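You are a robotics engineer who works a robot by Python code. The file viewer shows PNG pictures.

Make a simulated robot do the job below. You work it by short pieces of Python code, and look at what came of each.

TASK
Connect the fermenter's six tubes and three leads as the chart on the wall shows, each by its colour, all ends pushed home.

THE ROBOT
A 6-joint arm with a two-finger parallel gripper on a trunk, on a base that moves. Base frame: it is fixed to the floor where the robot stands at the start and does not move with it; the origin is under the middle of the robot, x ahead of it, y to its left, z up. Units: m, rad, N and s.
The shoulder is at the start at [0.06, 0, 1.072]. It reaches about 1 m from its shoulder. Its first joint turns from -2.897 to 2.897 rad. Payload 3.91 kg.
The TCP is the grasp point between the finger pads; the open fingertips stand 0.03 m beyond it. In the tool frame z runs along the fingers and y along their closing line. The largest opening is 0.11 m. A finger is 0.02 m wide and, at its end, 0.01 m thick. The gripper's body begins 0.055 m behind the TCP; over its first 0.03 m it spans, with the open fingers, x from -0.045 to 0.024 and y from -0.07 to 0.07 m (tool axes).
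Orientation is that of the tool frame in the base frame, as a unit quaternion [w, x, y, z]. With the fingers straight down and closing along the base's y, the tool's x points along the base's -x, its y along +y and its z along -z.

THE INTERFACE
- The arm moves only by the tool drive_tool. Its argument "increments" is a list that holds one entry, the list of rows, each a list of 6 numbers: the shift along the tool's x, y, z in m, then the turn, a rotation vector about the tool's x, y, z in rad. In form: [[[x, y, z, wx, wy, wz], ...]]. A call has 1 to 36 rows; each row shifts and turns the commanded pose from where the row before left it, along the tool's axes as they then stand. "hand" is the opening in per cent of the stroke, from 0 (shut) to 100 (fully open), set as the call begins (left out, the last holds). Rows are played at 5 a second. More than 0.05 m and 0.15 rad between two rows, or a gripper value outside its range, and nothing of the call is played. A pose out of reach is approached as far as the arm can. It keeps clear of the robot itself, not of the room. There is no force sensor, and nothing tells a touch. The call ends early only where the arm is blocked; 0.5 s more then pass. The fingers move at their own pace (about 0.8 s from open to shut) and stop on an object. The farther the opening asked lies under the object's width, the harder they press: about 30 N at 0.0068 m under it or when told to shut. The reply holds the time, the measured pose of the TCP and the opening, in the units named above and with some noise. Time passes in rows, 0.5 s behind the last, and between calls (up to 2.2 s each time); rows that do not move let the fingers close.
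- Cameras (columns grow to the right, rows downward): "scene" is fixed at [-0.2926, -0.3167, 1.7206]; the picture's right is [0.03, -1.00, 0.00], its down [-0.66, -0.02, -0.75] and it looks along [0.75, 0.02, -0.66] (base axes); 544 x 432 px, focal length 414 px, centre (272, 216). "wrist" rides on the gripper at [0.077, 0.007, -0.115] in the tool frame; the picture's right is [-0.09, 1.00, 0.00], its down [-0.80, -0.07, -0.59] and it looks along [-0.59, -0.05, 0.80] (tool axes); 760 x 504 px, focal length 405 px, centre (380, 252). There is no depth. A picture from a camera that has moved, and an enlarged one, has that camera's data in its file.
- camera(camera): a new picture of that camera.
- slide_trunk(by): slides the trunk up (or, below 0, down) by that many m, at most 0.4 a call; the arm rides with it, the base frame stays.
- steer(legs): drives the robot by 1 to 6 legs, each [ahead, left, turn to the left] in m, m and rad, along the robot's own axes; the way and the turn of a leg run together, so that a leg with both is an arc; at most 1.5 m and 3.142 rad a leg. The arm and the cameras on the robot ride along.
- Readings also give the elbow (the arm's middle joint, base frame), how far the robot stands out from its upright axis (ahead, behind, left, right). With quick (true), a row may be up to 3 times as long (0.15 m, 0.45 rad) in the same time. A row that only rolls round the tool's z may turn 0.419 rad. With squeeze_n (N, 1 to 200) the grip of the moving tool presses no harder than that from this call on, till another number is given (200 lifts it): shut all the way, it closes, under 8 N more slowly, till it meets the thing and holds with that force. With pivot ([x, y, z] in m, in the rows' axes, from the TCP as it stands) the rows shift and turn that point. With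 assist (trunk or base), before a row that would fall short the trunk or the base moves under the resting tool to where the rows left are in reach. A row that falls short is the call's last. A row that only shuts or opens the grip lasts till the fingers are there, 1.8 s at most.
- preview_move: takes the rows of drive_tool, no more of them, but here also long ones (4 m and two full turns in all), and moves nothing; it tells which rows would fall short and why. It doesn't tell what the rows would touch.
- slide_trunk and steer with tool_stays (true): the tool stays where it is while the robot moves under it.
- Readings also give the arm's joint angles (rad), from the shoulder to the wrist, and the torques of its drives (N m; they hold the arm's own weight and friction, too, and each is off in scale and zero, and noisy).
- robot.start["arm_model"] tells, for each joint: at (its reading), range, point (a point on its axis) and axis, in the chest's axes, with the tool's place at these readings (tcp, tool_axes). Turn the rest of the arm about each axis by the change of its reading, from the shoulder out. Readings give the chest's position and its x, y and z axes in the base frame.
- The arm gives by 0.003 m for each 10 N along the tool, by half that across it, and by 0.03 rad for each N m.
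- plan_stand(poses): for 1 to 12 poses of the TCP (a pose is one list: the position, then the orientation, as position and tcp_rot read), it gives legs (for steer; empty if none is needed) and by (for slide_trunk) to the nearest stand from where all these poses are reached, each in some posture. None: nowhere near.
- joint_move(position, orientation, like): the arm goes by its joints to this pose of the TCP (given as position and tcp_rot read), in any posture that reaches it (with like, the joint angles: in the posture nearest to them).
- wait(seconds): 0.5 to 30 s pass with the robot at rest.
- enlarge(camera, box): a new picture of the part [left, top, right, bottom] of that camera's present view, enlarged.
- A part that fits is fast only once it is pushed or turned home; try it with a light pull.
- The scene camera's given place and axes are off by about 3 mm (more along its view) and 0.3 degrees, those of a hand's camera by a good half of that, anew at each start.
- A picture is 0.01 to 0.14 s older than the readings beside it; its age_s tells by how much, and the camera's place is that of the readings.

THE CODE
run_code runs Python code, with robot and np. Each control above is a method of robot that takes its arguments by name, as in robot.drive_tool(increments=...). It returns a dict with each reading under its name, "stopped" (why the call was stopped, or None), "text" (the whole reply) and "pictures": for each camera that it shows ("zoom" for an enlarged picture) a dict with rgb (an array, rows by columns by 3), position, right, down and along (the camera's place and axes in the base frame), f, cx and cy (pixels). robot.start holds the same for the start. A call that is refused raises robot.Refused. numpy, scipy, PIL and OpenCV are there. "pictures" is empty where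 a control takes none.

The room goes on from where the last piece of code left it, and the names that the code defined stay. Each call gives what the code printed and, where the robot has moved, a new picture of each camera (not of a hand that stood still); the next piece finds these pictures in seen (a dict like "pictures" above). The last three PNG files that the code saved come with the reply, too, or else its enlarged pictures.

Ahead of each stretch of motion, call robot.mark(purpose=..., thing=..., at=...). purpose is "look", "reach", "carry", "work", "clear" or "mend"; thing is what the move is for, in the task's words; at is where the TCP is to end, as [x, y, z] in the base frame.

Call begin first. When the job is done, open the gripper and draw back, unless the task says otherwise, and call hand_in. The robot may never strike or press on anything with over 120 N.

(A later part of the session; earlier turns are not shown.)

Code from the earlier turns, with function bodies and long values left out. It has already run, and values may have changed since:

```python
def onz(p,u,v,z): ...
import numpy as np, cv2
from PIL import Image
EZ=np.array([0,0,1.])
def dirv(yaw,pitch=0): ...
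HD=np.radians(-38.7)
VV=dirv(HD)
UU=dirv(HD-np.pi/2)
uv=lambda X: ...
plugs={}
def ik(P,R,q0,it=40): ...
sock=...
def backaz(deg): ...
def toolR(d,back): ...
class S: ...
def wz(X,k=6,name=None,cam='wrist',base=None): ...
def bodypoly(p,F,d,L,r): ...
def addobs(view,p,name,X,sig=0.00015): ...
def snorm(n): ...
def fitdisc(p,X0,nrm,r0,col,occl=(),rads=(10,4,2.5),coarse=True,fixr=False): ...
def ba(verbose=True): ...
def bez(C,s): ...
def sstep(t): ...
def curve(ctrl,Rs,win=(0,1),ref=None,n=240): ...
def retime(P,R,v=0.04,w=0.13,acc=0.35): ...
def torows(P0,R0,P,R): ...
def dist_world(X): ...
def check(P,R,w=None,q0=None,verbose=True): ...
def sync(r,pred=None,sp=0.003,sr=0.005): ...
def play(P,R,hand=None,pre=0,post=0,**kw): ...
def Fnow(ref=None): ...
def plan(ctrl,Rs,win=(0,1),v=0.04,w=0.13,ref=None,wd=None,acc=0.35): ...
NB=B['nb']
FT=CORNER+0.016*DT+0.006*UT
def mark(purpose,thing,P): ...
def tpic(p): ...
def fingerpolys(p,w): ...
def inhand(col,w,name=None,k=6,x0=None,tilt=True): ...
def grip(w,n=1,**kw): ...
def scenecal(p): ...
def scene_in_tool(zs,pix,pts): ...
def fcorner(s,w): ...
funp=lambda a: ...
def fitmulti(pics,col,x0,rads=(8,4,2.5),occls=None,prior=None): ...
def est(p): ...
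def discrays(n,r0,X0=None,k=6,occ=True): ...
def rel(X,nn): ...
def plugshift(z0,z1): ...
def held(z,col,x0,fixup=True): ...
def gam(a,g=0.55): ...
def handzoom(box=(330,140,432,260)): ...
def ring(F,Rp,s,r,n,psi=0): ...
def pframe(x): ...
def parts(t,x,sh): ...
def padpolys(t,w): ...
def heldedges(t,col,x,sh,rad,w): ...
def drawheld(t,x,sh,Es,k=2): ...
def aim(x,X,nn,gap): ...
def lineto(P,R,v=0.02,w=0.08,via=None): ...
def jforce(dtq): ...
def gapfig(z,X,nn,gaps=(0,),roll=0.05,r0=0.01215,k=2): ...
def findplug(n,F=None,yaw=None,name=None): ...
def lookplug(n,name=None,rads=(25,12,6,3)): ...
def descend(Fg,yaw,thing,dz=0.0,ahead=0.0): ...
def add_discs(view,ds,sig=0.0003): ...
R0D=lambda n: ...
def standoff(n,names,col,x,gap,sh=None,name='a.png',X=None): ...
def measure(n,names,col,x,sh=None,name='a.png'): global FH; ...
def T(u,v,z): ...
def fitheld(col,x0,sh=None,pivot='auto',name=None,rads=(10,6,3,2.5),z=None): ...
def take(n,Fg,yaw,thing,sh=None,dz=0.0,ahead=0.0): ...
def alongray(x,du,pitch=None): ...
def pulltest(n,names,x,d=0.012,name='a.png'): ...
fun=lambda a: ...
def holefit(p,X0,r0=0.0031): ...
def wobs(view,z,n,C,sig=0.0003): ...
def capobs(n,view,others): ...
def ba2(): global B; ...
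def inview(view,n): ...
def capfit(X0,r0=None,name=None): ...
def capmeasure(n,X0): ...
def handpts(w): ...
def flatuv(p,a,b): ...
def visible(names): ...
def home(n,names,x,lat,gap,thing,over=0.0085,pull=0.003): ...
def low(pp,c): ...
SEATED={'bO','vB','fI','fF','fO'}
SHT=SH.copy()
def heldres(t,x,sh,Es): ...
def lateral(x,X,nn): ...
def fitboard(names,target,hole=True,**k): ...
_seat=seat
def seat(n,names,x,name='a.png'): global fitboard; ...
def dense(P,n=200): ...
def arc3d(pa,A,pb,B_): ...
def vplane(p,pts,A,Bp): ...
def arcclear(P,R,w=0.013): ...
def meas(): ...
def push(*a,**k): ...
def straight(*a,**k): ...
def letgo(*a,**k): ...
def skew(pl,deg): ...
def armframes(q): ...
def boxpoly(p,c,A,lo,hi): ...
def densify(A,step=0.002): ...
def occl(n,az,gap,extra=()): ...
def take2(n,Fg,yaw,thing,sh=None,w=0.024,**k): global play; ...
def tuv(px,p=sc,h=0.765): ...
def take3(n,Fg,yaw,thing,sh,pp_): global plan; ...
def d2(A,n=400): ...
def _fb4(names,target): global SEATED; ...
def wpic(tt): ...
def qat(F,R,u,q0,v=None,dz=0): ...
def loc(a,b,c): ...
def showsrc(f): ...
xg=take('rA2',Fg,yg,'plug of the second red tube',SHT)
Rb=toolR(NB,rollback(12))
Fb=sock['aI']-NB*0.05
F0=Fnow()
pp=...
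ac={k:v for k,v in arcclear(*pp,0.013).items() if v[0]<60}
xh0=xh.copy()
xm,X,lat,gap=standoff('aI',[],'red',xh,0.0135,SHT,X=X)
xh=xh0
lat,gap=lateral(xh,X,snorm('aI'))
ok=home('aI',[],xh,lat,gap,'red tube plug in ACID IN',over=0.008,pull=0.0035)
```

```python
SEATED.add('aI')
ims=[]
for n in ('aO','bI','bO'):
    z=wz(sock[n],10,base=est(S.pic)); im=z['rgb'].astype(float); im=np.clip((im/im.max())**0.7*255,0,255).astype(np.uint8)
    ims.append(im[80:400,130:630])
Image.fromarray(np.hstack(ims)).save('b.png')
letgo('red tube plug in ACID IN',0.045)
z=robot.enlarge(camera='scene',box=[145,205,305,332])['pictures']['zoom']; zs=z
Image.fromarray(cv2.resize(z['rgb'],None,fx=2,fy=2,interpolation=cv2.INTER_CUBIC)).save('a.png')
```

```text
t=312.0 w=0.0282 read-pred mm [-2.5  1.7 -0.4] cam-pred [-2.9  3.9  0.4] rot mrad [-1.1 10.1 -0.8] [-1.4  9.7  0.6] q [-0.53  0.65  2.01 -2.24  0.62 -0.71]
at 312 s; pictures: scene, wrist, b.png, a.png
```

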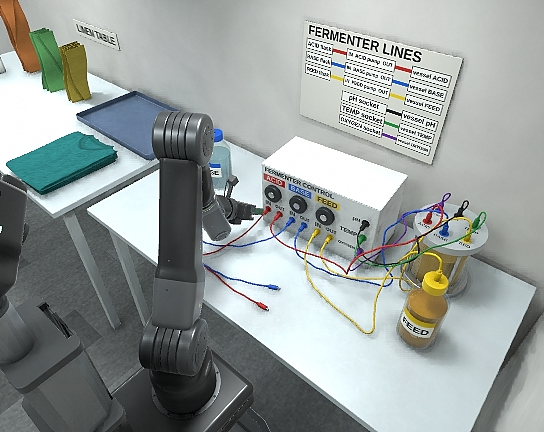

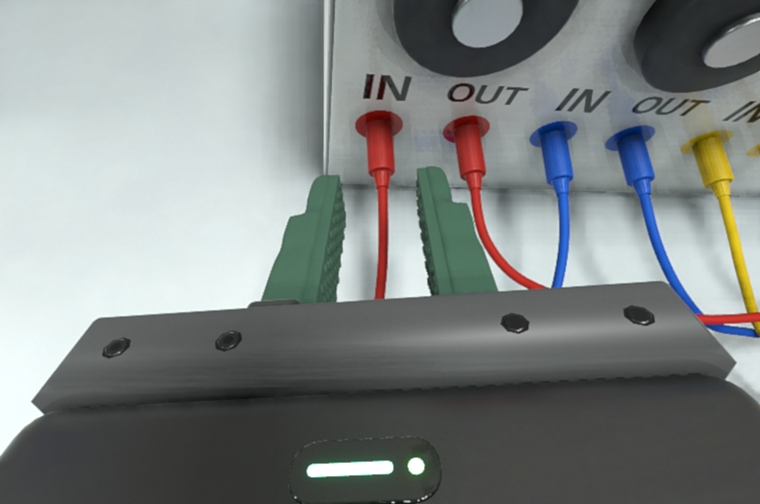

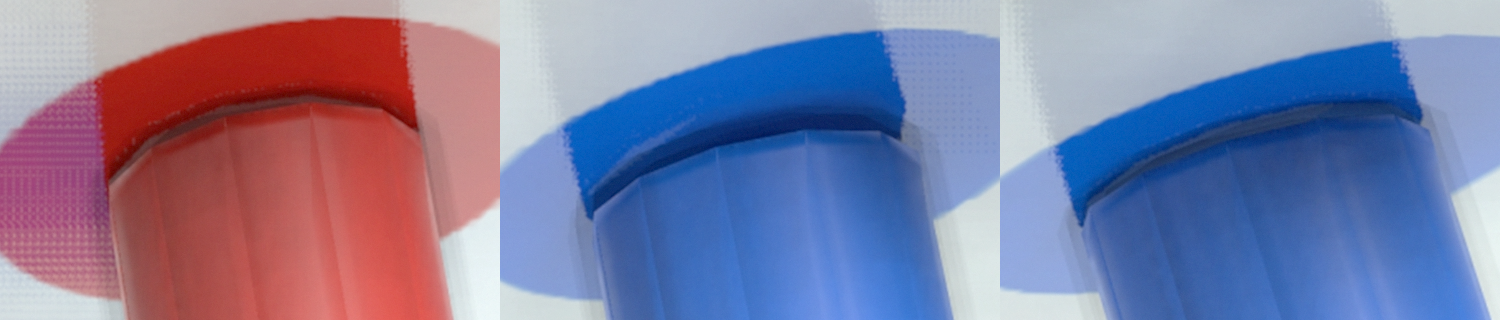

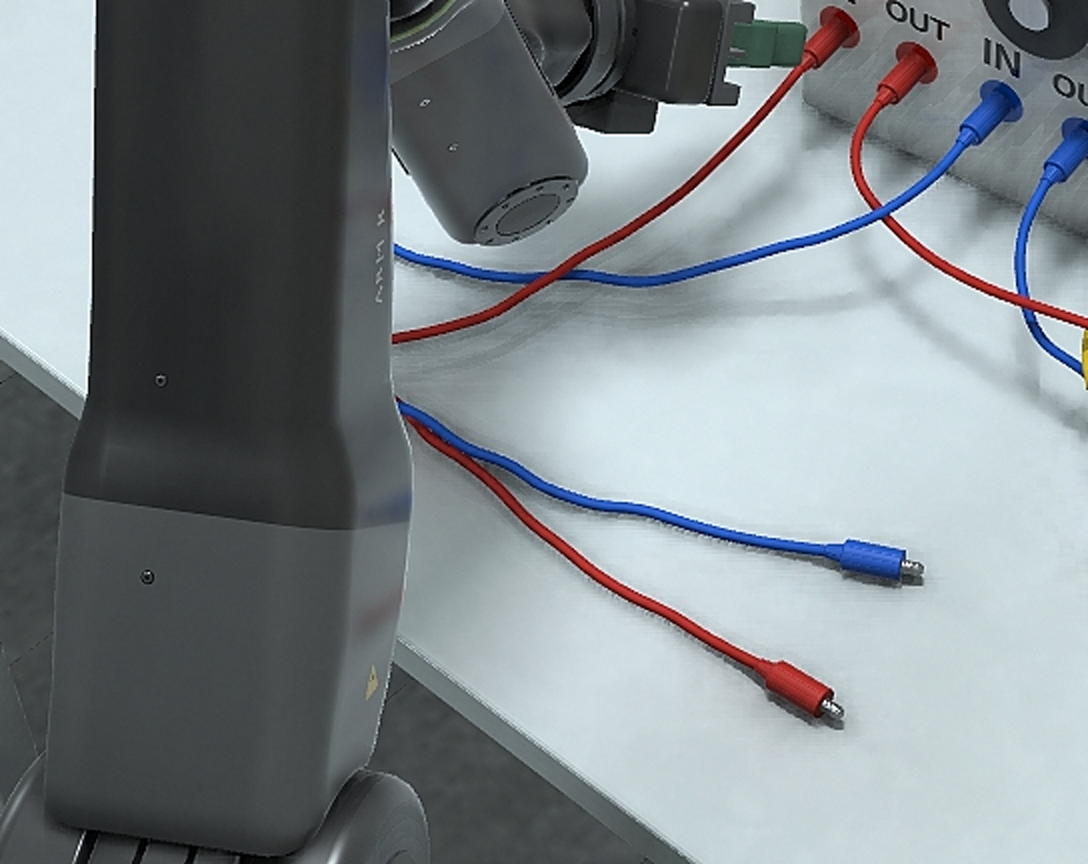

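```python
pc=scenecal(zs)
F,y=flatuv(pc,(899/2,565/2),(843/2,555/2)); findplug('bA2',F,y)
pl=plugs['bA2']; Rg=toolR(dirv(pl['yaw']),EZ); Fh=pl['F']+EZ*0.035
F0=Fnow(); print(uv(F0),F0)
pp=plan([F0,F0-S.R[:,2]*0.07,T(-0.12,0.58,0.92),Fh+np.array([0,0,0.05]),Fh],[S.R,Rg],(0.08,0.9),v=0.042)
low(pp,2); print({k:v for k,v in arcclear(*pp,0.028).items() if v[0]<60})
```

```text
uv [-0.0557  0.5576] yaw -101.2 (table -62.5)
bA2 moved [-19. -28.] 15.8 uv [-0.0546  0.5582] yaw -102.9 fit 0.08 0.06
[-0.2649  0.7187] [ 0.7266 -0.2427  0.8499]
rows 13 q end [-0.71  0.71  2.2  -1.18  1.03 -0.25] margins [2.05 1.35 0.45 0.66 0.91 2.26] min|J6| 0.63 max step 0.18
  near: {'table': (35, 12, 'fing'), 'pumps': (40, 0, 'fing')}
[(((-0.26), (0.71)), (0.86)), (((-0.22), (0.66)), (0.88)), (((-0.19), (0.63)), (0.88)), (((-0.15), (0.61)), (0.88)), (((-0.11), (0.58)), (0.87)), (((-0.07), (0.56)), (0.84)), (((-0.05), (0.56)), (0.8))]
{'r': (40, 0, 'fing')}
at 312 s; pictures: scene, wrist, 1234_zoom.png
```

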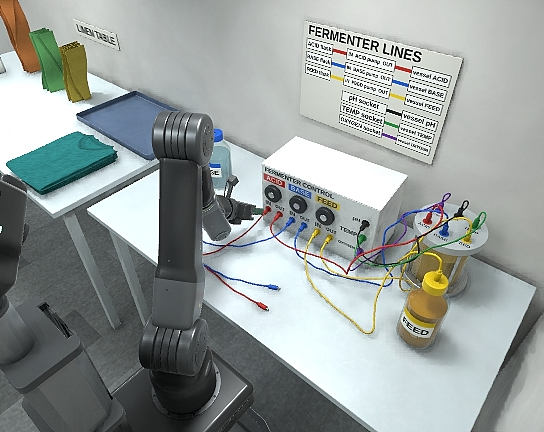

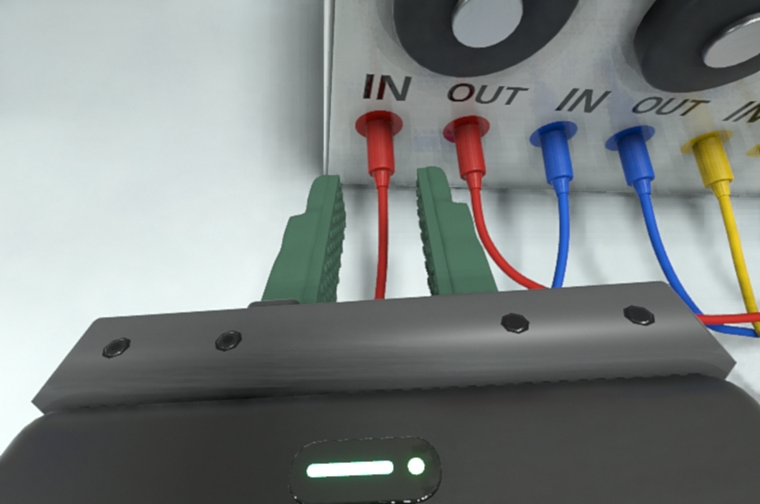

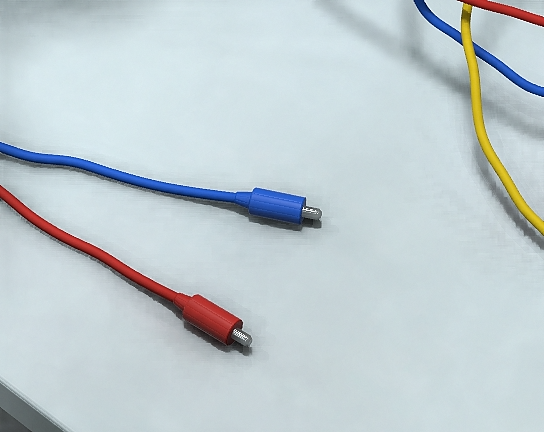

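```python
mark('reach','free plug of the blue tube',pl['F']-Rg@FT)
r=play(*pp,hand=0.024)
Fg,yg=lookplug('bA2','c.png')
print(Fg,yg,uv(Fg),np.degrees(yg-HD))
assert np.linalg.norm(Fg-pl['F'])<0.006 and abs(yg-pl['yaw'])<0.06
xg=take('bA2',Fg,yg,'free plug of the blue tube',SHT)
print(xg)
```

```text
t=315.1 w=0.0241 read-pred mm [-0.4  0.6 -0.1] cam-pred [-0.5  1.5  0.3] rot mrad [-2.6 -1.6 -5.1] [-0.9 -3.9 -4.4] q [-0.7   0.71  2.21 -1.18  1.03 -0.24]
bA2 wrist-scene [ 1.7 -0.3] 0.3 fit 0.37 n 222 L,r [25.36  6.53]
[ 0.4715 -0.3067  0.7684] -1.7910715725908835 [-0.0554  0.5597] -63.920841915316885
rows 4 q end [-0.69  0.82  2.2  -1.26  0.99 -0.14] margins [2.16 1.24 0.45 1.6  0.98 2.77] min|J6| 0.99 max step 0.04
  near: {'table': (0, 3, 'fing')}
  t=316.4 w=0.0241 read-pred mm [-0.1 -0.4  0.1] cam-pred [-0.4  0.8  0.5] rot mrad [-1.4 -2.8 -0.2] [ 0.6 -3.9 -1.7] q [-0.68  0.82  2.21 -1.27  0.99 -0.13]
  down at [ 0.4714 -0.3066  0.7686] tq [ -0.28 -15.77  -0.65  -0.11   0.87   0.2 ]
  held: ahead -0.53 side 0.43 up 0.61 yaw 1 pitch 15 roll -120 | tip up 0.75 pivot up 0.29 bias -0.20 res 0.58
  t=317.1 w=0.0120 read-pred mm [-0.2 -0.4  0.4] cam-pred [-0.4  0.9  0.8] rot mrad [-0.3  1.4 -3.2] [ 0.7 -1.6 -1.2] q [-0.69  0.82  2.21 -1.26  0.99 -0.13]
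  held: ahead -0.98 side 0.13 up 1.14 yaw 4 pitch -7 roll 107 | tip up 1.07 pivot up 1.29 bias -0.33 res 0.35
[-0.001   0.0001  0.0011  0.0039 -0.0072  0.1068]
at 317 s; pictures: scene, wrist, c.png, a.png
```

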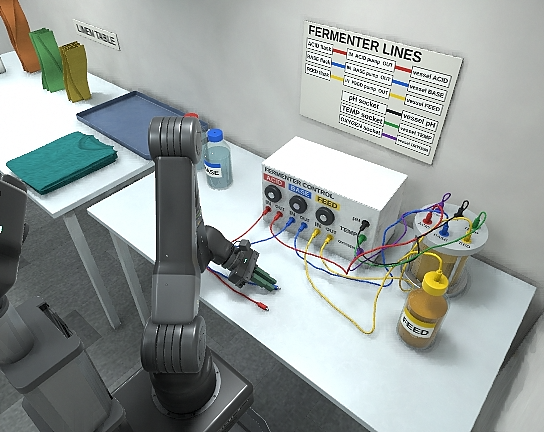

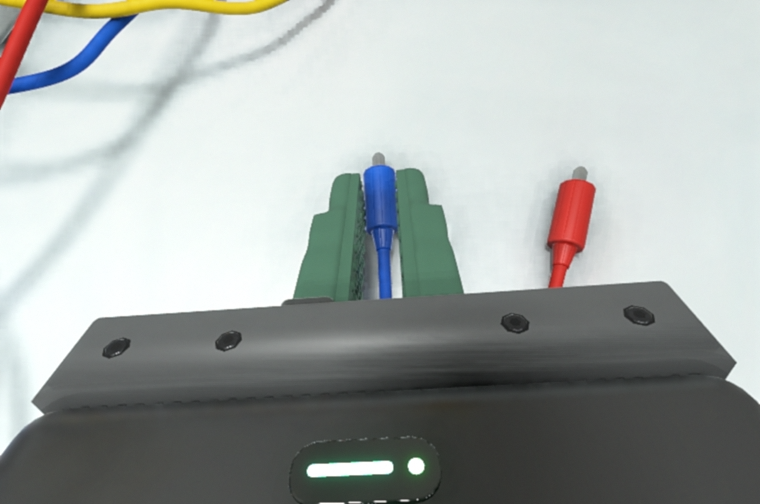

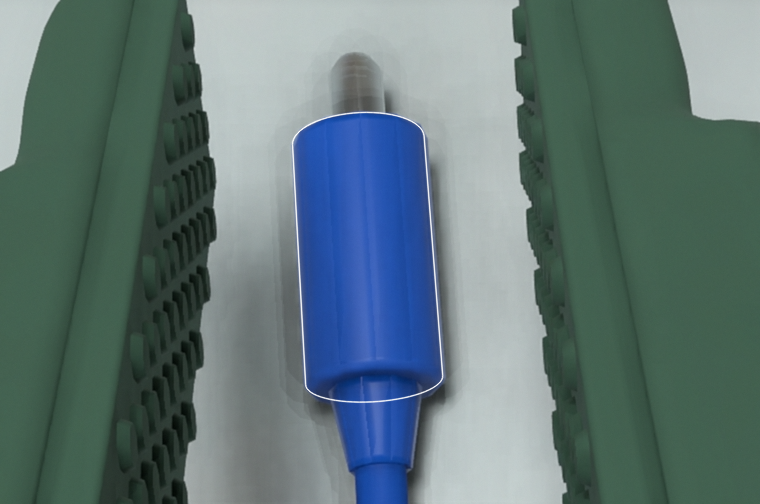

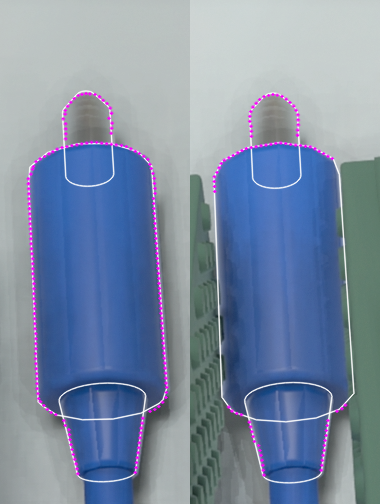

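```python
Rv=toolR(-EZ,backaz(-55)); Fv=sock['fB']+EZ*0.05
F0=Fnow()
pp=plan([F0,F0+np.array([0,0,0.15])-0.02*UU+0.01*VV,T(-0.22,0.66,1.09),T(-0.48,0.74,1.13),Fv+EZ*0.06,Fv],[S.R,Rv],(0.08,0.8),v=0.045)
low(pp,2)
qs=[]; q=S.q.copy()
for P,R in zip(*pp):
    res=ik(S.cR.T@(P-S.cp),S.cR.T@R,q); q=res[0] if isinstance(res,tuple) else res; qs.append(q.copy())
print(np.round(np.array(qs)[::3],2))
```

```text
rows 22 q end [-0.82  0.91  0.56 -0.13  1.08  0.23] margins [2.05 1.15 0.46 1.65 0.62 2.37] min|J6| 1.01 max step 0.14
  near: {'table': (16, 0, 'fing')}
[(((-0.06), (0.56)), (0.78)), (((-0.09), (0.58)), (0.85)), (((-0.13), (0.6)), (0.91)), (((-0.18), (0.62)), (0.96)), (((-0.23), (0.64)), (1.0)), (((-0.27), (0.67)), (1.03)), (((-0.32), (0.69)), (1.05)), (((-0.38), (0.72)), (1.07)), (((-0.44), (0.75)), (1.08)), (((-0.52), (0.79)), (1.08)), (((-0.56), (0.82)), (1.04))]
[[-0.7   0.77  2.19 -1.21  1.01 -0.2 ]
 [-0.76  0.52  1.97 -0.88  1.18 -0.55]
 [-0.76  0.44  1.63 -0.6   1.33 -0.63]
 [-0.74  0.44  1.35 -0.39  1.39 -0.52]
 [-0.74  0.48  1.13 -0.23  1.36 -0.33]
 [-0.75  0.56  0.95 -0.13  1.24 -0.07]
 [-0.8   0.75  0.71 -0.12  1.09  0.21]
 [-0.82  0.91  0.56 -0.13  1.08  0.23]]
at 317 s; pictures: scene, wrist
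```

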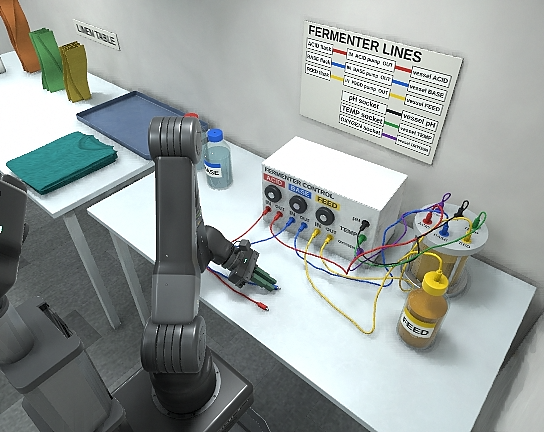

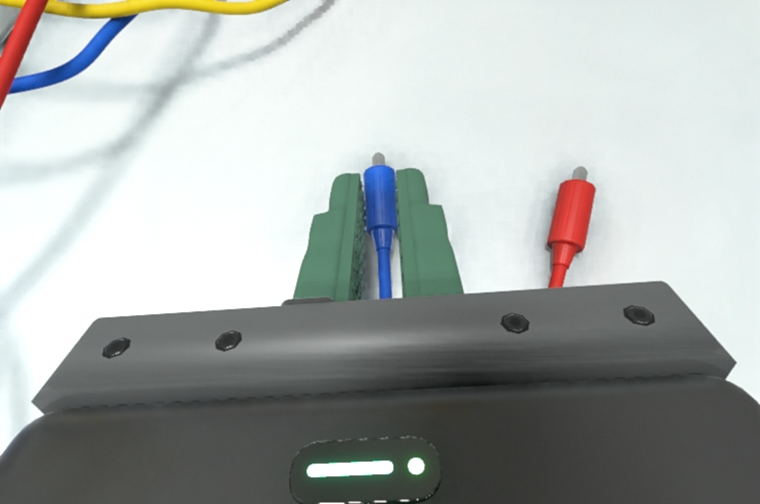

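```python
mark('carry','blue tube plug to the BASE flask',pp[0][-1])
r=play(*pp)
xh=fitheld('blue',xg,SHT,name='b.png')
FH=pframe(xh)[0]
X,_=fitboard([],'fB'); print(X-sock['fB'],X)
z=robot.enlarge(camera='scene',box=[120,110,330,330])['pictures']['zoom']; zs=z
Image.fromarray(cv2.resize(z['rgb'],None,fx=2,fy=2,interpolation=cv2.INTER_CUBIC)).save('c.png')
showsrc(capmeasure)
```

```text
t=322.1 w=0.0120 read-pred mm [ 1.1 -0.5 -1.2] cam-pred [ 2.4  0.1 -1.5] rot mrad [1.8 7.8 6.4] [2.2 7.3 6.3] q [-0.81  0.91  0.55 -0.13  1.09  0.22]
  held: ahead -0.62 side 0.00 up 0.84 yaw -5 pitch 14 roll 102 | tip up 0.98 pivot up 0.55 bias 0.22 res 0.28
  hole r 3.26 e 0.26; shift [-0.4  -1.23 -0.83]   cap r 26.977 off -0.02 res 0.19 n 151
[-0.0004 -0.0012 -0.0008] [ 0.9894 -0.074   0.9802]
capmeasure (n, X0) 
4: wz() X0 6 None est() S pic ('base',) z= est() z p, p= 'position'  o= 
5: hull2() tpic() z np vstack() circ3() FH DT 0.0075 circ3() FH 0.0105 DT * + DT 0.003 oc= 
6: fitdisc() p, X0 EZ NEGATIVE 0.0033 'black' oc (3, 2, 2) ('rads',) C, r_= e, E= 
7: io StringIO() buf= 
8: contextlib redirect_stdout() buf 
9: capfit() C rc, o= C, o - 0.02698 * rc / + C= capfit() C rc2= 
8: None None None 
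10: o, C o - 0.02698 * rc2 / + C= print() '  hole r %.2f e %.2f; shift' r_ 1000 * e % C, X0 - 1000 * round() 2 buf getvalue() splitlines() -1  C EZ NEGATIVE 
8: MP_IF_TRUE
at 322 s; pictures: scene, wrist, b.png, c.png
```

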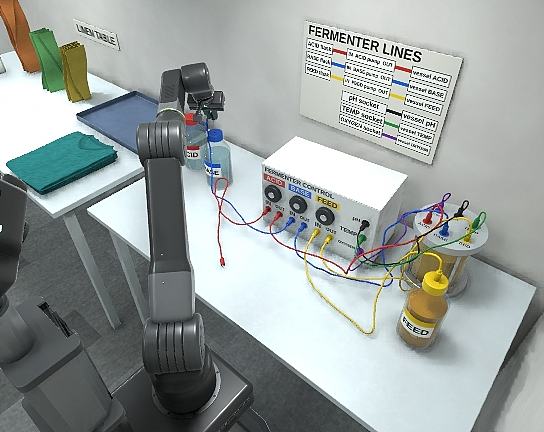

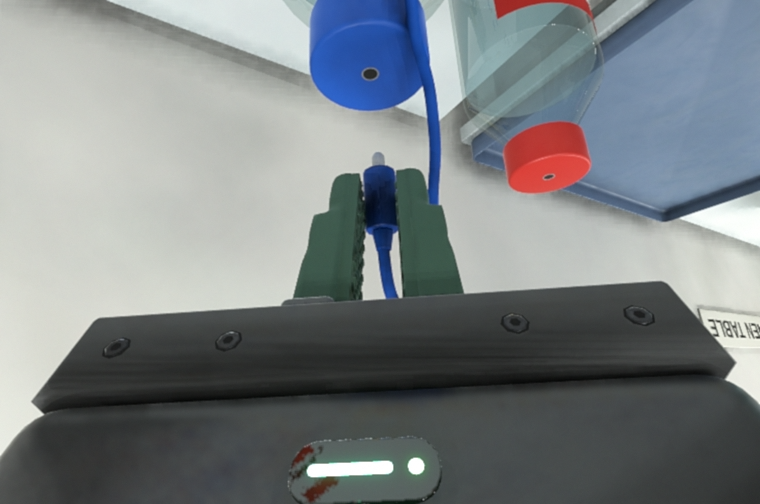

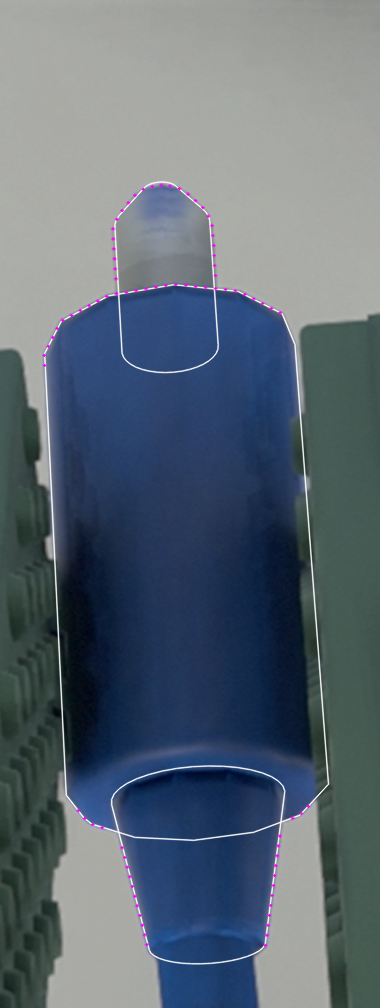

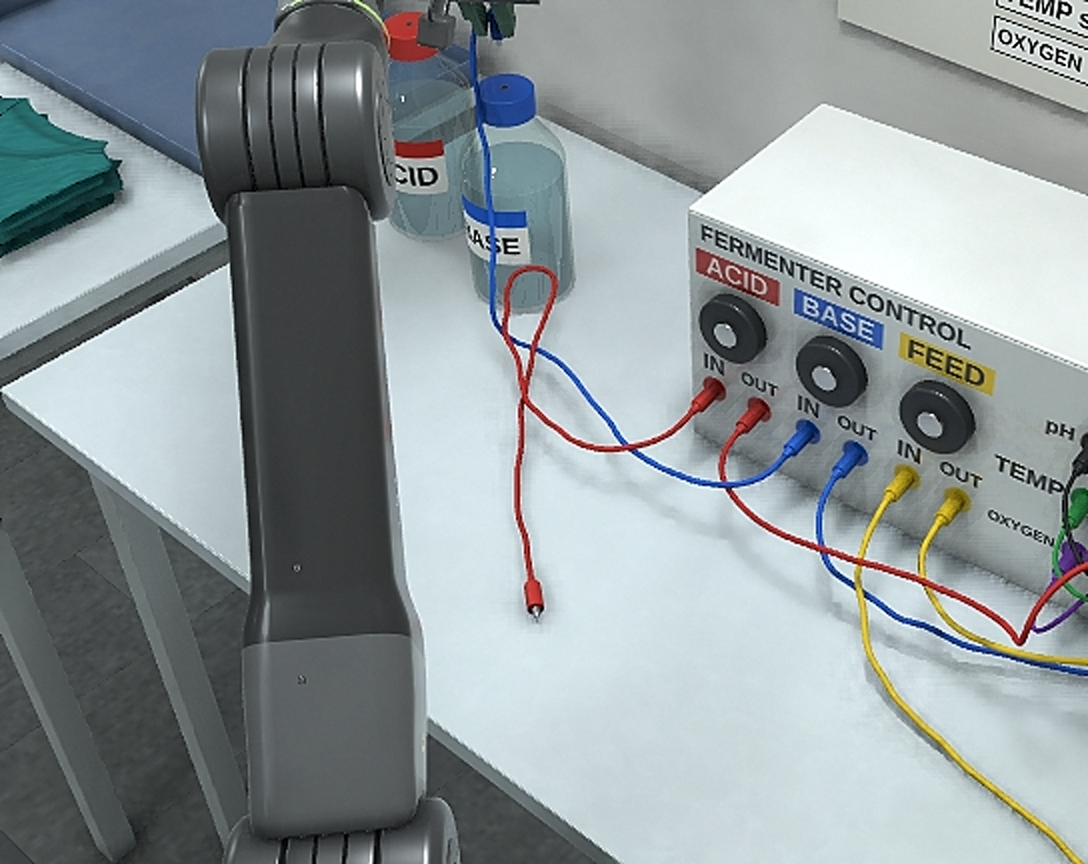

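```python
xh=alongray(xh,-0.0006); FH=pframe(xh)[0]; xh0=xh.copy(); X0=X.copy()
sock['fB']=X.copy(); S.Xcap=X.copy()
xm,X,lat,gap=standoff('fB',[],'blue',xh,0.0135,SHT,X=X)
print(xm,xh0,lat,gap,X-X0)
showsrc(seat); showsrc(_seat)
```

```text
rows 4 q end [-0.81  0.9   0.68 -0.14  0.95  0.24] margins [2.05 1.15 0.54 2.73 0.95 2.76] min|J6| 0.95 max step 0.06
  near: {'fB': (18, 3, 'fing')}
  t=323.3 w=0.0120 read-pred mm [-0.8 -1.4  2.7] cam-pred [-0.8 -1.1 -0.3] rot mrad [ 1.  -1.6  1.2] [ 1.4 -0.3 -2.2] q [-0.81  0.89  0.69 -0.13  0.95  0.24]
  held: ahead -0.57 side -0.01 up 0.70 yaw -5 pitch 16 roll 105 | tip up 0.85 pivot up 0.36 bias 0.23 res 0.34
  hole r 3.31 e 0.30; shift [-0.24 -0.17  0.91]   cap r 26.981 off 0.03 res 0.43 n 138
  tip off: side 0.55 up -0.66  gap 13.58  tilt 2 mrad tq [ -0.24 -26.94 -10.83  -1.08  -0.57   0.14]
[-0.0006 -0.      0.0007 -0.005   0.0162  0.1047] [-0.0003  0.      0.0002 -0.0047  0.0138  0.1016] [0.0007 0.0005 0.    ] 0.013578648560697681 [-0.0002 -0.0002  0.0009]
seat (n, names, x, name='a.png') 
5: fitboard keep= keep <code object <lambda> at 0x7f947f7e5fb0, file "code93", line 5> fitboard= 
6: _seat() n, names x, name 
7: keep fitboard= keep fitboard= 
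seat (n, names, x, name='a.png') 
3: snorm() n nn= jforce() S tq S tq0 - f= 
4: n ('fA', 'fB', 'fF')  MP_IF_FALSE 
5: S Xcap X1= S R T X1 S P - @ pframe() x 0  - v= wz() S P S R pframe() x 0  @ + 5 None est() S pic ('base',) z= gam() z 'rgb'  0.7 90 380  im= 
7: fitboard() names, n X1, _= S R T X1 S P - @ pframe() x 0  - v= 
8: wz() X1 0.006 nn * - 6 None est() S pic ('base',) z= gapfig() z, X1 nn (0.0005,) 0.04 R0D() n 2 ('k',) im, im= None im shape 0  2 //  im= 
9: print() '  unslipped gap %.2f side %.2f up %.2f | force along %.1f' v DT @ 1000 * v 1  1000 * v UT @ 1000 * f, nn @ % f round() 1 v DT @ S gap= 
10: name MP_IF_FALSE Image fromarray() im save() name 
11: im
at 323 s; pictures: scene, wrist, a.png
```

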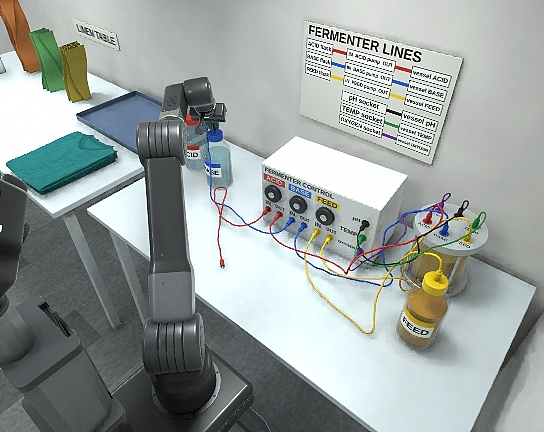

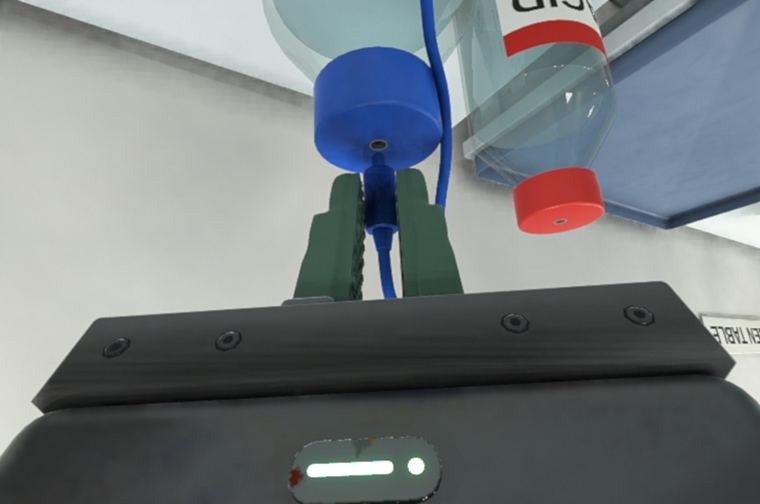

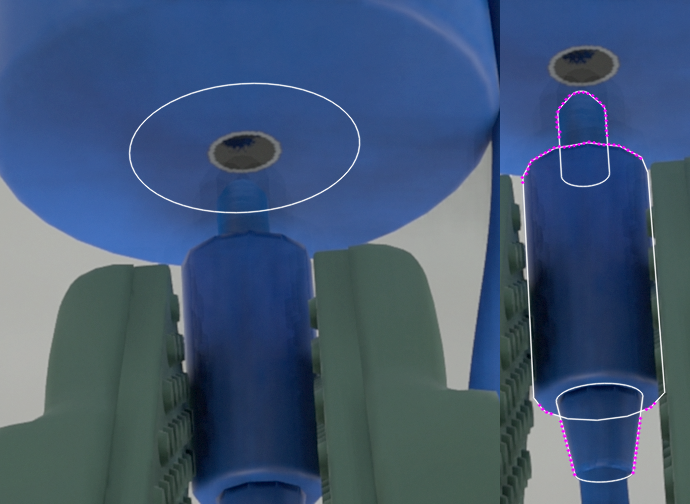

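```python
xh=xh0; S.Xcap=X.copy(); lat,gap=lateral(xh,X,snorm('fB')); print(lat,gap)
ok=home('fB',[],xh,lat,gap,'blue tube plug in the BASE flask',over=0.008,pull=0.0023)
print(ok)
```

```text
[0.0002 0.0005 0.    ] 0.01329872062581261
  t=324.9 w=0.0120 read-pred mm [-0.9  0.8  8.7] cam-pred [-0.9  0.2  7.9] rot mrad [ -0.6 -16.4  -3.1] [ -1.1 -15.8  -2.6] q [-0.81  0.9   0.73 -0.14  0.89  0.25]
  unslipped gap 0.65 side -0.40 up -0.37 | force along 12.4 [ -0.    1.1 -12.4]
  t=325.8 w=0.0120 read-pred mm [ 1.2 -0.8 -9.4] cam-pred [ -0.3  -0.3 -11.2] rot mrad [ 2.2 21.1  2.4] [ 0.9 22.6  3.4] q [-0.81  0.9   0.7  -0.14  0.93  0.24]
  unslipped gap 0.82 side 0.08 up -0.65 | force along -2.9 [3.3 0.3 2.9]
  hand moved back 0.6 mm
True
at 326 s; pictures: scene, wrist, a.png
```

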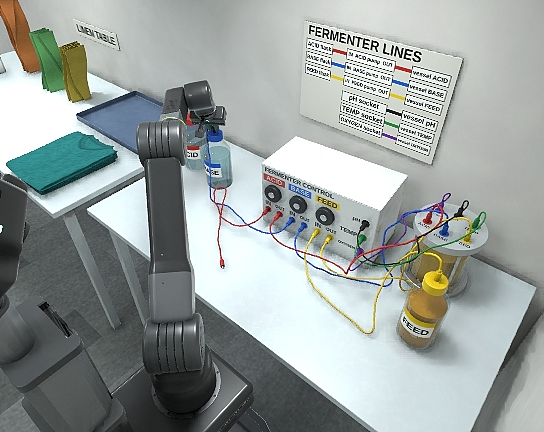

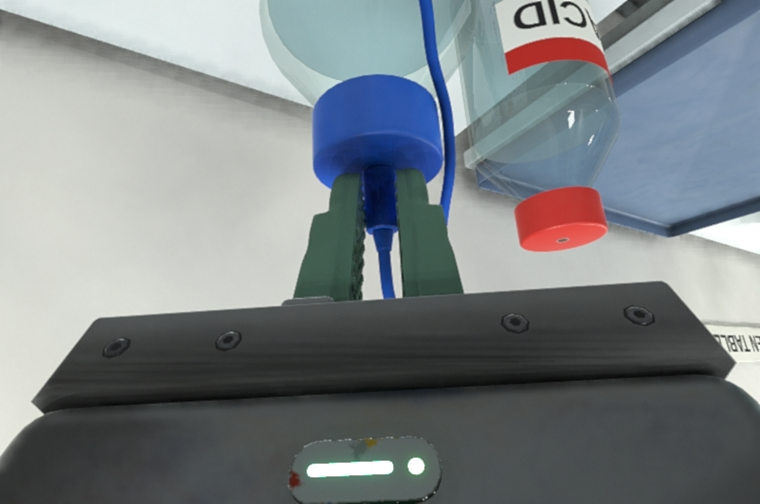

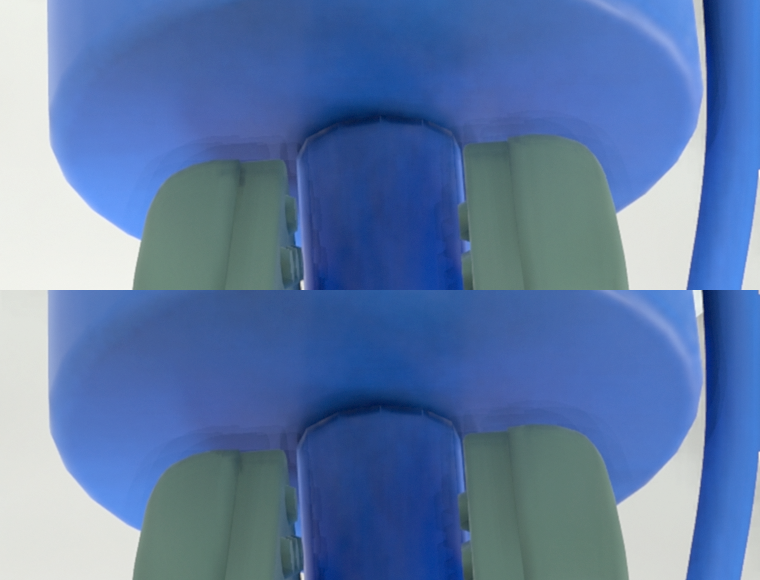

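```python
SEATED.add('fB')
letgo('blue tube plug in the BASE flask',0.07)
z=robot.enlarge(camera='scene',box=[170,160,310,271])['pictures']['zoom']; zs=z
Image.fromarray(cv2.resize(z['rgb'],None,fx=2,fy=2,interpolation=cv2.INTER_CUBIC)).save('a.png')
z=robot.enlarge(camera='scene',box=[190,175,260,231])['pictures']['zoom']; zs2=z
Image.fromarray(cv2.resize(z['rgb'],None,fx=1.5,fy=1.5,interpolation=cv2.INTER_CUBIC)).save('b.png')
```

```text
t=327.5 w=0.0283 read-pred mm [-0.2 -0.4  0.9] cam-pred [1.1 1.  0.3] rot mrad [-0.9 -8.9 -3. ] [-0.  -9.  -0.1] q [-0.82  0.77  0.79 -0.14  0.97  0.25]
at 328 s; pictures: scene, wrist, a.png, b.png
```

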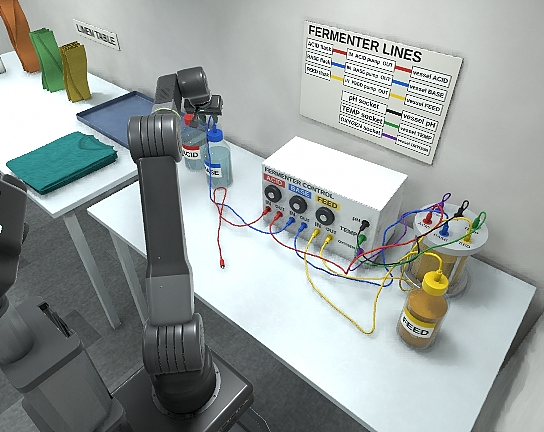

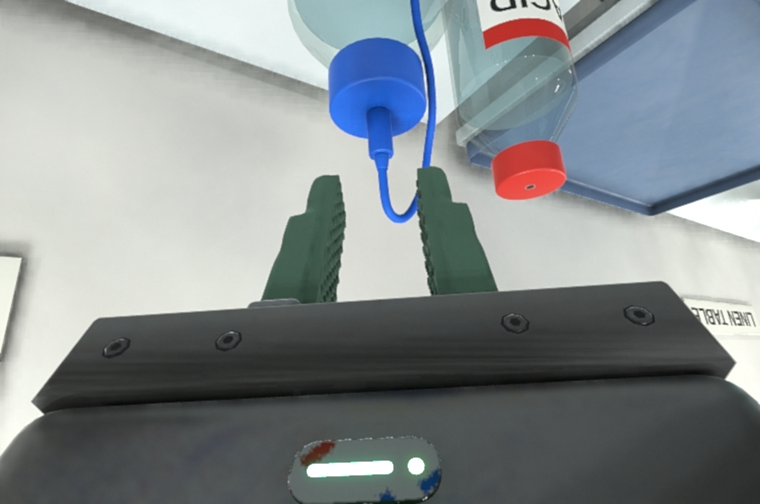

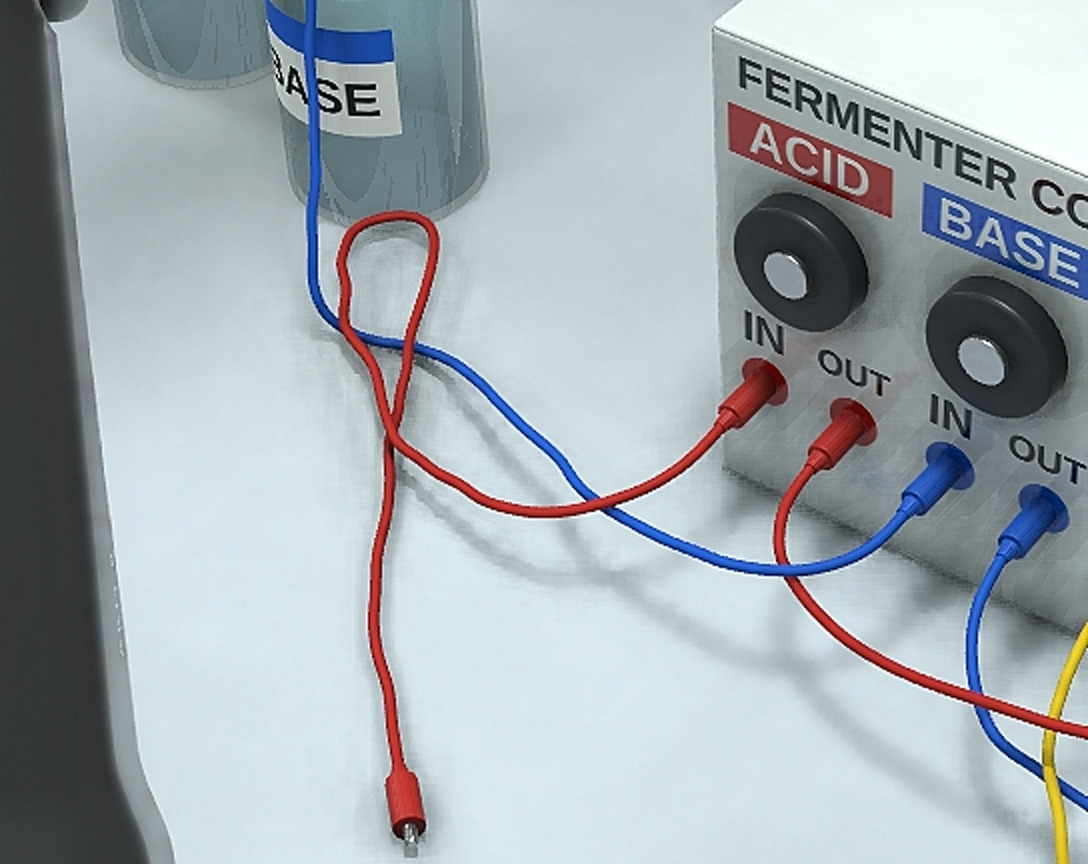

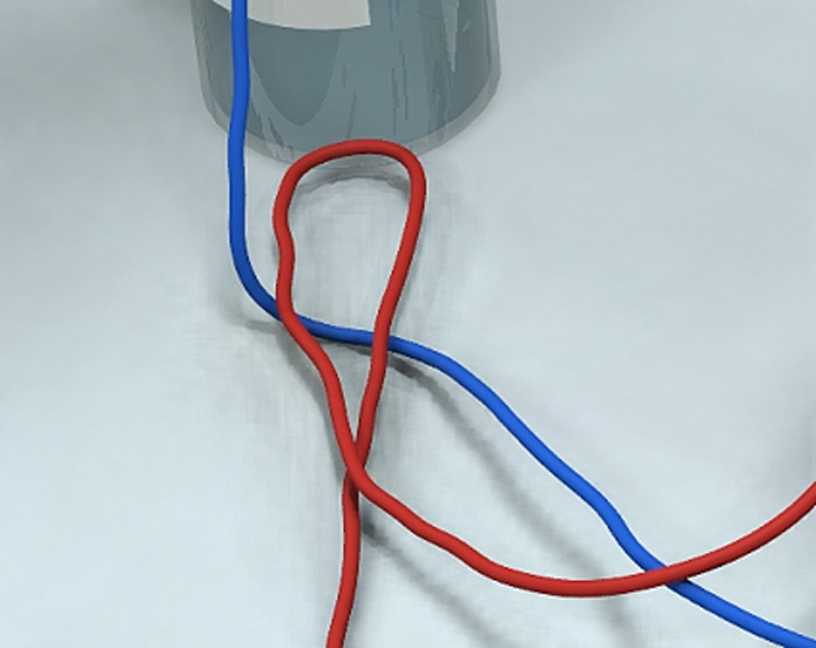

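```python
pc=scenecal(zs)
F,y=flatuv(pc,(409/2,826/2),(402/2,782/2)); findplug('rA1',F,y,name='a.png')
path=[((722,425),0.826),((650,487),0.82),((550,513),0.805),((470,492),0.795),((395,435),0.785),((345,325),0.78),((342,260),0.775),((365,222),0.775),((405,214),0.775),((435,245),0.775),((408,350),0.778),((390,450),0.772),((375,620),0.765),((398,765),0.768)]
RA=np.array([onz(pc,p[0]/2,p[1]/2,h) for p,h in path]); print(np.round([uv(x) for x in RA],3), np.linalg.norm(np.diff(RA,axis=0),axis=1).sum())
pl=plugs['rA1']; Rg=toolR(dirv(pl['yaw']),EZ); Fh=pl['F']+EZ*0.035
check([pl['F']-Rg@FT],[Rg],0.024,np.array([-0.7,1.0,1.4,-0.3,1.5,0.0]))
F0=Fnow(); print(uv(F0),F0)
qe=np.array([-0.7,1.0,1.4,-0.3,1.5,0.0])
pp=plan([F0,F0+EZ*0.04-S.R[:,2]*0.04,T(-0.36,0.60,1.05),Fh+np.array([0,0,0.09]),Fh],[S.R,Rg],(0.12,0.92),v=0.046)
low(pp,2)
```

```text
uv [-0.2381  0.5144] yaw -166.4 (table -127.7)
rA1 moved [151.9 140.1] -41.5 uv [-0.2372  0.5137] yaw -165.8 fit 0.10 0.27
[[-0.259  0.726]
 [-0.26   0.682]
 [-0.293  0.655]
 [-0.336  0.65 ]
 [-0.396  0.663]
 [-0.474  0.706]
 [-0.516  0.743]
 [-0.529  0.77 ]
 [-0.519  0.787]
 [-0.49   0.779]
 [-0.441  0.713]
 [-0.402  0.664]
 [-0.335  0.589]
 [-0.265  0.535]] 0.7562276932256167
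rows 1 q end [-0.8   1.03  1.35 -0.1   1.72 -0.08] margins [2.06 1.03 1.3  2.76 0.29 2.92] min|J6| 1.72 max step 0.22
  near: {'table': (0, 0, 'fing')}
[-0.5372  0.7855] [ 0.949  -0.0719  1.0394]
rows 17 q end [-0.8   0.97  1.35 -0.1   1.78 -0.09] margins [2.04 1.09 0.77 2.72 0.08 2.75] min|J6| 0.98 max step 0.14
  near: {'table': (35, 16, 'fing')}
[(((-0.53), (0.78)), (1.05)), (((-0.48), (0.73)), (1.06)), (((-0.44), (0.69)), (1.04)), (((-0.4), (0.65)), (1.02)), (((-0.36), (0.62)), (1.0)), (((-0.32), (0.58)), (0.96)), (((-0.28), (0.55)), (0.91)), (((-0.24), (0.52)), (0.84)), (((-0.24), (0.51)), (0.8))]
at 328 s; pictures: scene, wrist, a.png
```

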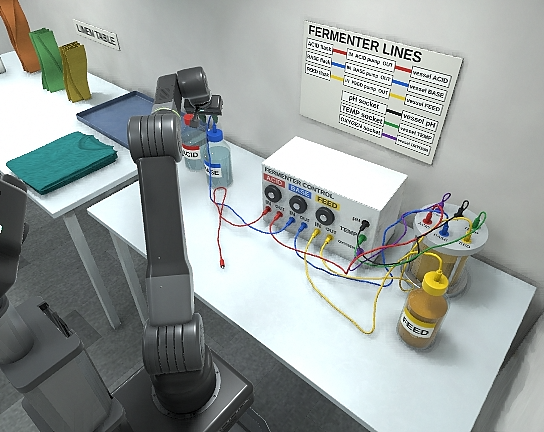

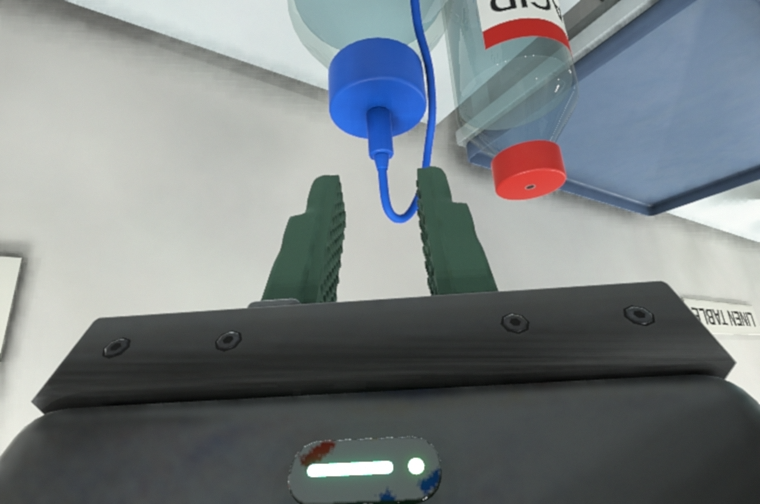

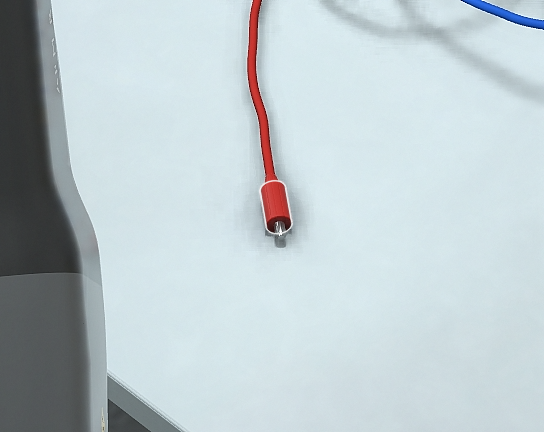

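```python
pp=plan([F0,F0+EZ*0.03-S.R[:,2]*0.04,T(-0.36,0.60,1.02),Fh+np.array([0,0,0.07]),Fh],[S.R,Rg],(0.2,1.0),v=0.044)
low(pp,2)
mark('reach','free plug of the red tube',pl['F']-Rg@FT)
r=play(*pp,hand=0.024)
Fg,yg=lookplug('rA1','a.png')
print(Fg,yg,uv(Fg),np.degrees(yg-HD))
```

```text
rows 16 q end [-0.8   0.97  1.35 -0.1   1.78 -0.09] margins [2.03 1.09 0.79 2.72 0.23 2.74] min|J6| 0.94 max step 0.11
  near: {'table': (35, 15, 'fing')}
[(((-0.53), (0.78)), (1.05)), (((-0.47), (0.72)), (1.04)), (((-0.42), (0.67)), (1.02)), (((-0.37), (0.63)), (0.99)), (((-0.33), (0.59)), (0.95)), (((-0.29), (0.56)), (0.91)), (((-0.26), (0.53)), (0.86)), (((-0.24), (0.51)), (0.82))]
  t=331.4 w=0.0242 read-pred mm [-0.3  1.2  1.1] cam-pred [-0.4  2.2  0.2] rot mrad [ 1.1  1.7 -2.4] [ 2.3 -0.4 -4.1] q [-0.8   0.96  1.35 -0.1   1.78 -0.09]
rA1 wrist-scene [ 3.1 -0.4] 0.6 fit 0.52 n 223 L,r [25.16  6.59]
[ 0.5523 -0.1365  0.7684] -2.8831155157842754 [-0.2388  0.5164] -126.49035090312245
at 331 s; pictures: scene, wrist, a.png
```

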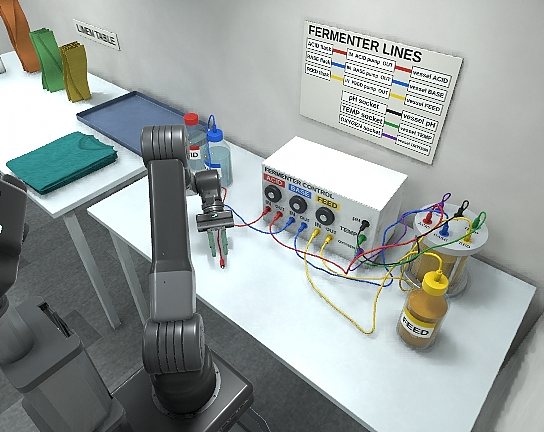

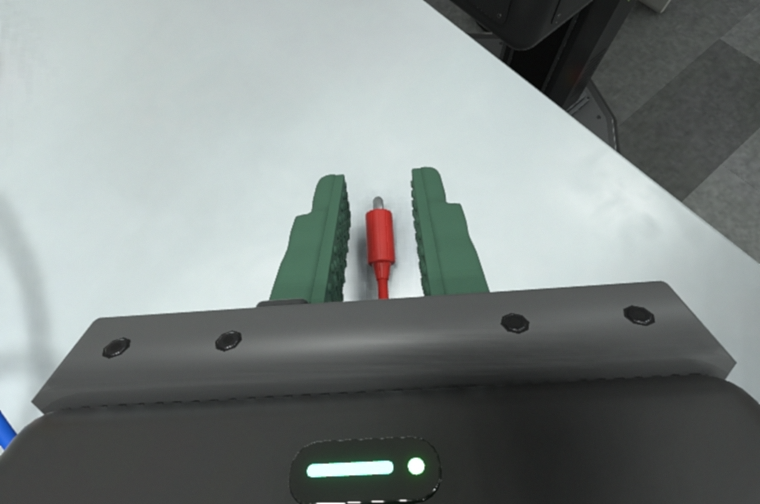

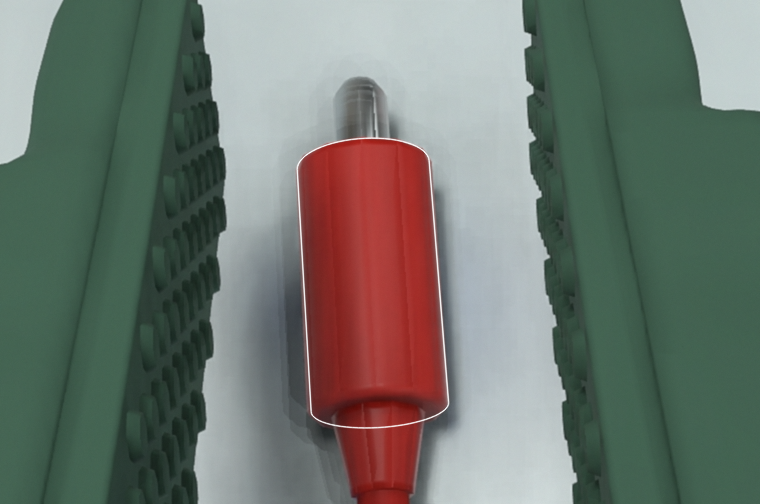

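```python
xg=take('rA1',Fg,yg,'free plug of the red tube',SHT)
print(xg)
Rv=toolR(-EZ,backaz(-50)); F1=T(-0.46,0.63,1.01)
F0=Fnow()
pp=plan([F0,F0+np.array([0,0,0.12])-0.01*UU,T(-0.36,0.57,0.99),F1],[S.R,Rv],(0.05,0.95),v=0.042)
low(pp,2)
for u in (-0.24,-0.26,-0.28): print(u,qat(sock['fA']+0.06*EZ,Rv,u,[-0.6,0.8,0.8,0,1.0,0]),qat(sock['fA'],Rv,u,[-0.6,0.8,0.8,0,1.0,0]))
showsrc(sync)
```

```text
rows 4 q end [-0.8   1.03  1.34 -0.11  1.72 -0.09] margins [2.06 1.03 1.3  2.75 0.24 2.91] min|J6| 1.72 max step 0.02
  near: {'table': (0, 3, 'fing')}
  t=332.6 w=0.0242 read-pred mm [-1.6 -0.9  0.2] cam-pred [-1.   0.5 -0.5] rot mrad [1.2 2.7 0.7] [1.  2.9 0.1] q [-0.8   1.03  1.34 -0.11  1.72 -0.09]
  down at [ 0.5515 -0.1366  0.7683] tq [ -0.31 -23.6   -5.34  -0.69   0.85   0.21]
  held: ahead -0.33 side -0.15 up 0.59 yaw 10 pitch 9 roll -93 | tip up 0.68 pivot up 0.40 bias -0.43 res 0.64
  t=333.4 w=0.0119 read-pred mm [ 1.  -0.   1.3] cam-pred [-0.2 -0.9 -0.1] rot mrad [ 1.7 -5.4  0.5] [ 0.5 -5.2 -0.5] q [-0.8   1.03  1.35 -0.11  1.72 -0.09]
  held: ahead -0.31 side 0.06 up 0.69 yaw -3 pitch -9 roll 26 | tip up 0.61 pivot up 0.88 bias -0.97 res 0.88
[-0.0003  0.0001  0.0007 -0.0033 -0.0089  0.026 ]
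rows 16 q end [-0.93  0.4   1.44 -0.21  0.71  0.35] margins [1.93 1.06 1.09 2.65 0.27 2.65] min|J6| 0.69 max step 0.11
  near: {'table': (14, 0, 'fing')}
[(((-0.24), (0.52)), (0.78)), (((-0.26), (0.52)), (0.83)), (((-0.28), (0.53)), (0.87)), (((-0.3), (0.54)), (0.9)), (((-0.32), (0.55)), (0.93)), (((-0.35), (0.57)), (0.96)), (((-0.4), (0.59)), (0.99)), (((-0.45), (0.62)), (1.01))]
-0.24 (array([-0.73,  0.88,  0.56, -0.02,  1.09,  0.03]), 0.0) (array([-0.73,  0.89,  0.7 , -0.02,  0.94,  0.04]), 0.0)
-0.26 (array([-0.7 ,  0.84,  0.63, -0.  ,  1.06,  0.01]), 0.0) (array([-0.7 ,  0.86,  0.76, -0.  ,  0.91,  0.01]), 0.0)
-0.28 (array([-0.68,  0.81,  0.68,  0.01,  1.04, -0.02]), 0.0) (array([-0.68,  0.83,  0.81,  0.01,  0.89, -0.02]), 0.0)
sync (r, pred=None, sp=0.003, sr=0.005) 
73: upd() r robot camera() 'wrist' ('camera',) 'pictures'  'wrist'  p, p= S pic= 
74: CAL append() S P S R p 'position'  camR() p 
75: Rot from_matrix() np array() CAL P R c C P, R= c, C= R T C @ C= c= R= P= mean() as_matrix() S Rc= 
76: np mean() CAL P R c C P, R= c, C= C S Rc T @ T c, P - @ C= c= R= P= 0 S c= 
77: S P S R Rr, Pr= camR() p S Rc T @ Rk, p= 'position'  Rk S c @ - Pk= 
78: Rot from_matrix() Rr, Rk mean() as_matrix() R, Pr= Pk + 2 / P, P= R S Pm= S Rm= 
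79: pred MP_IF_NONE 
80: P, pred 0  - e= lg() R, pred 1  T @ er= 
81: print() '  t=%.1f w=%.4f' r 'time'  S w % 'read-pred mm' Pr, pred 0  - 1000 * round() 1 'cam-pred' Pk, pred 0  - 1000 * round() 1 'rot mrad' lg() Rr, pred 1  T @ 1000 * round() 1 lg() Rk, pred 1  T @ 1000 * round() 1 'q' S q round() 2 
82: np linalg norm() e 0.007 bool(<) MP_IF_FALSE r get() 'stopped' MP_IF_TRUE 
83: S var sp 2 ** + S var= S var S var 8.1e-07 + / k= S var 1 k - *= var= pred 0  k, e * + P= 
84: sr 2 ** sr 2 ** 1.4399999999999998e-06 + / kr= rv() kr er * pred 1  @ R= 
85: 8.1e-07 S var= 
86: 8.1e-07 S var= 
87: P, R S P= S R= 
75: C= c= R= P= 
76: C= c= R= P=
at 333 s; pictures: scene, wrist, a.png
```

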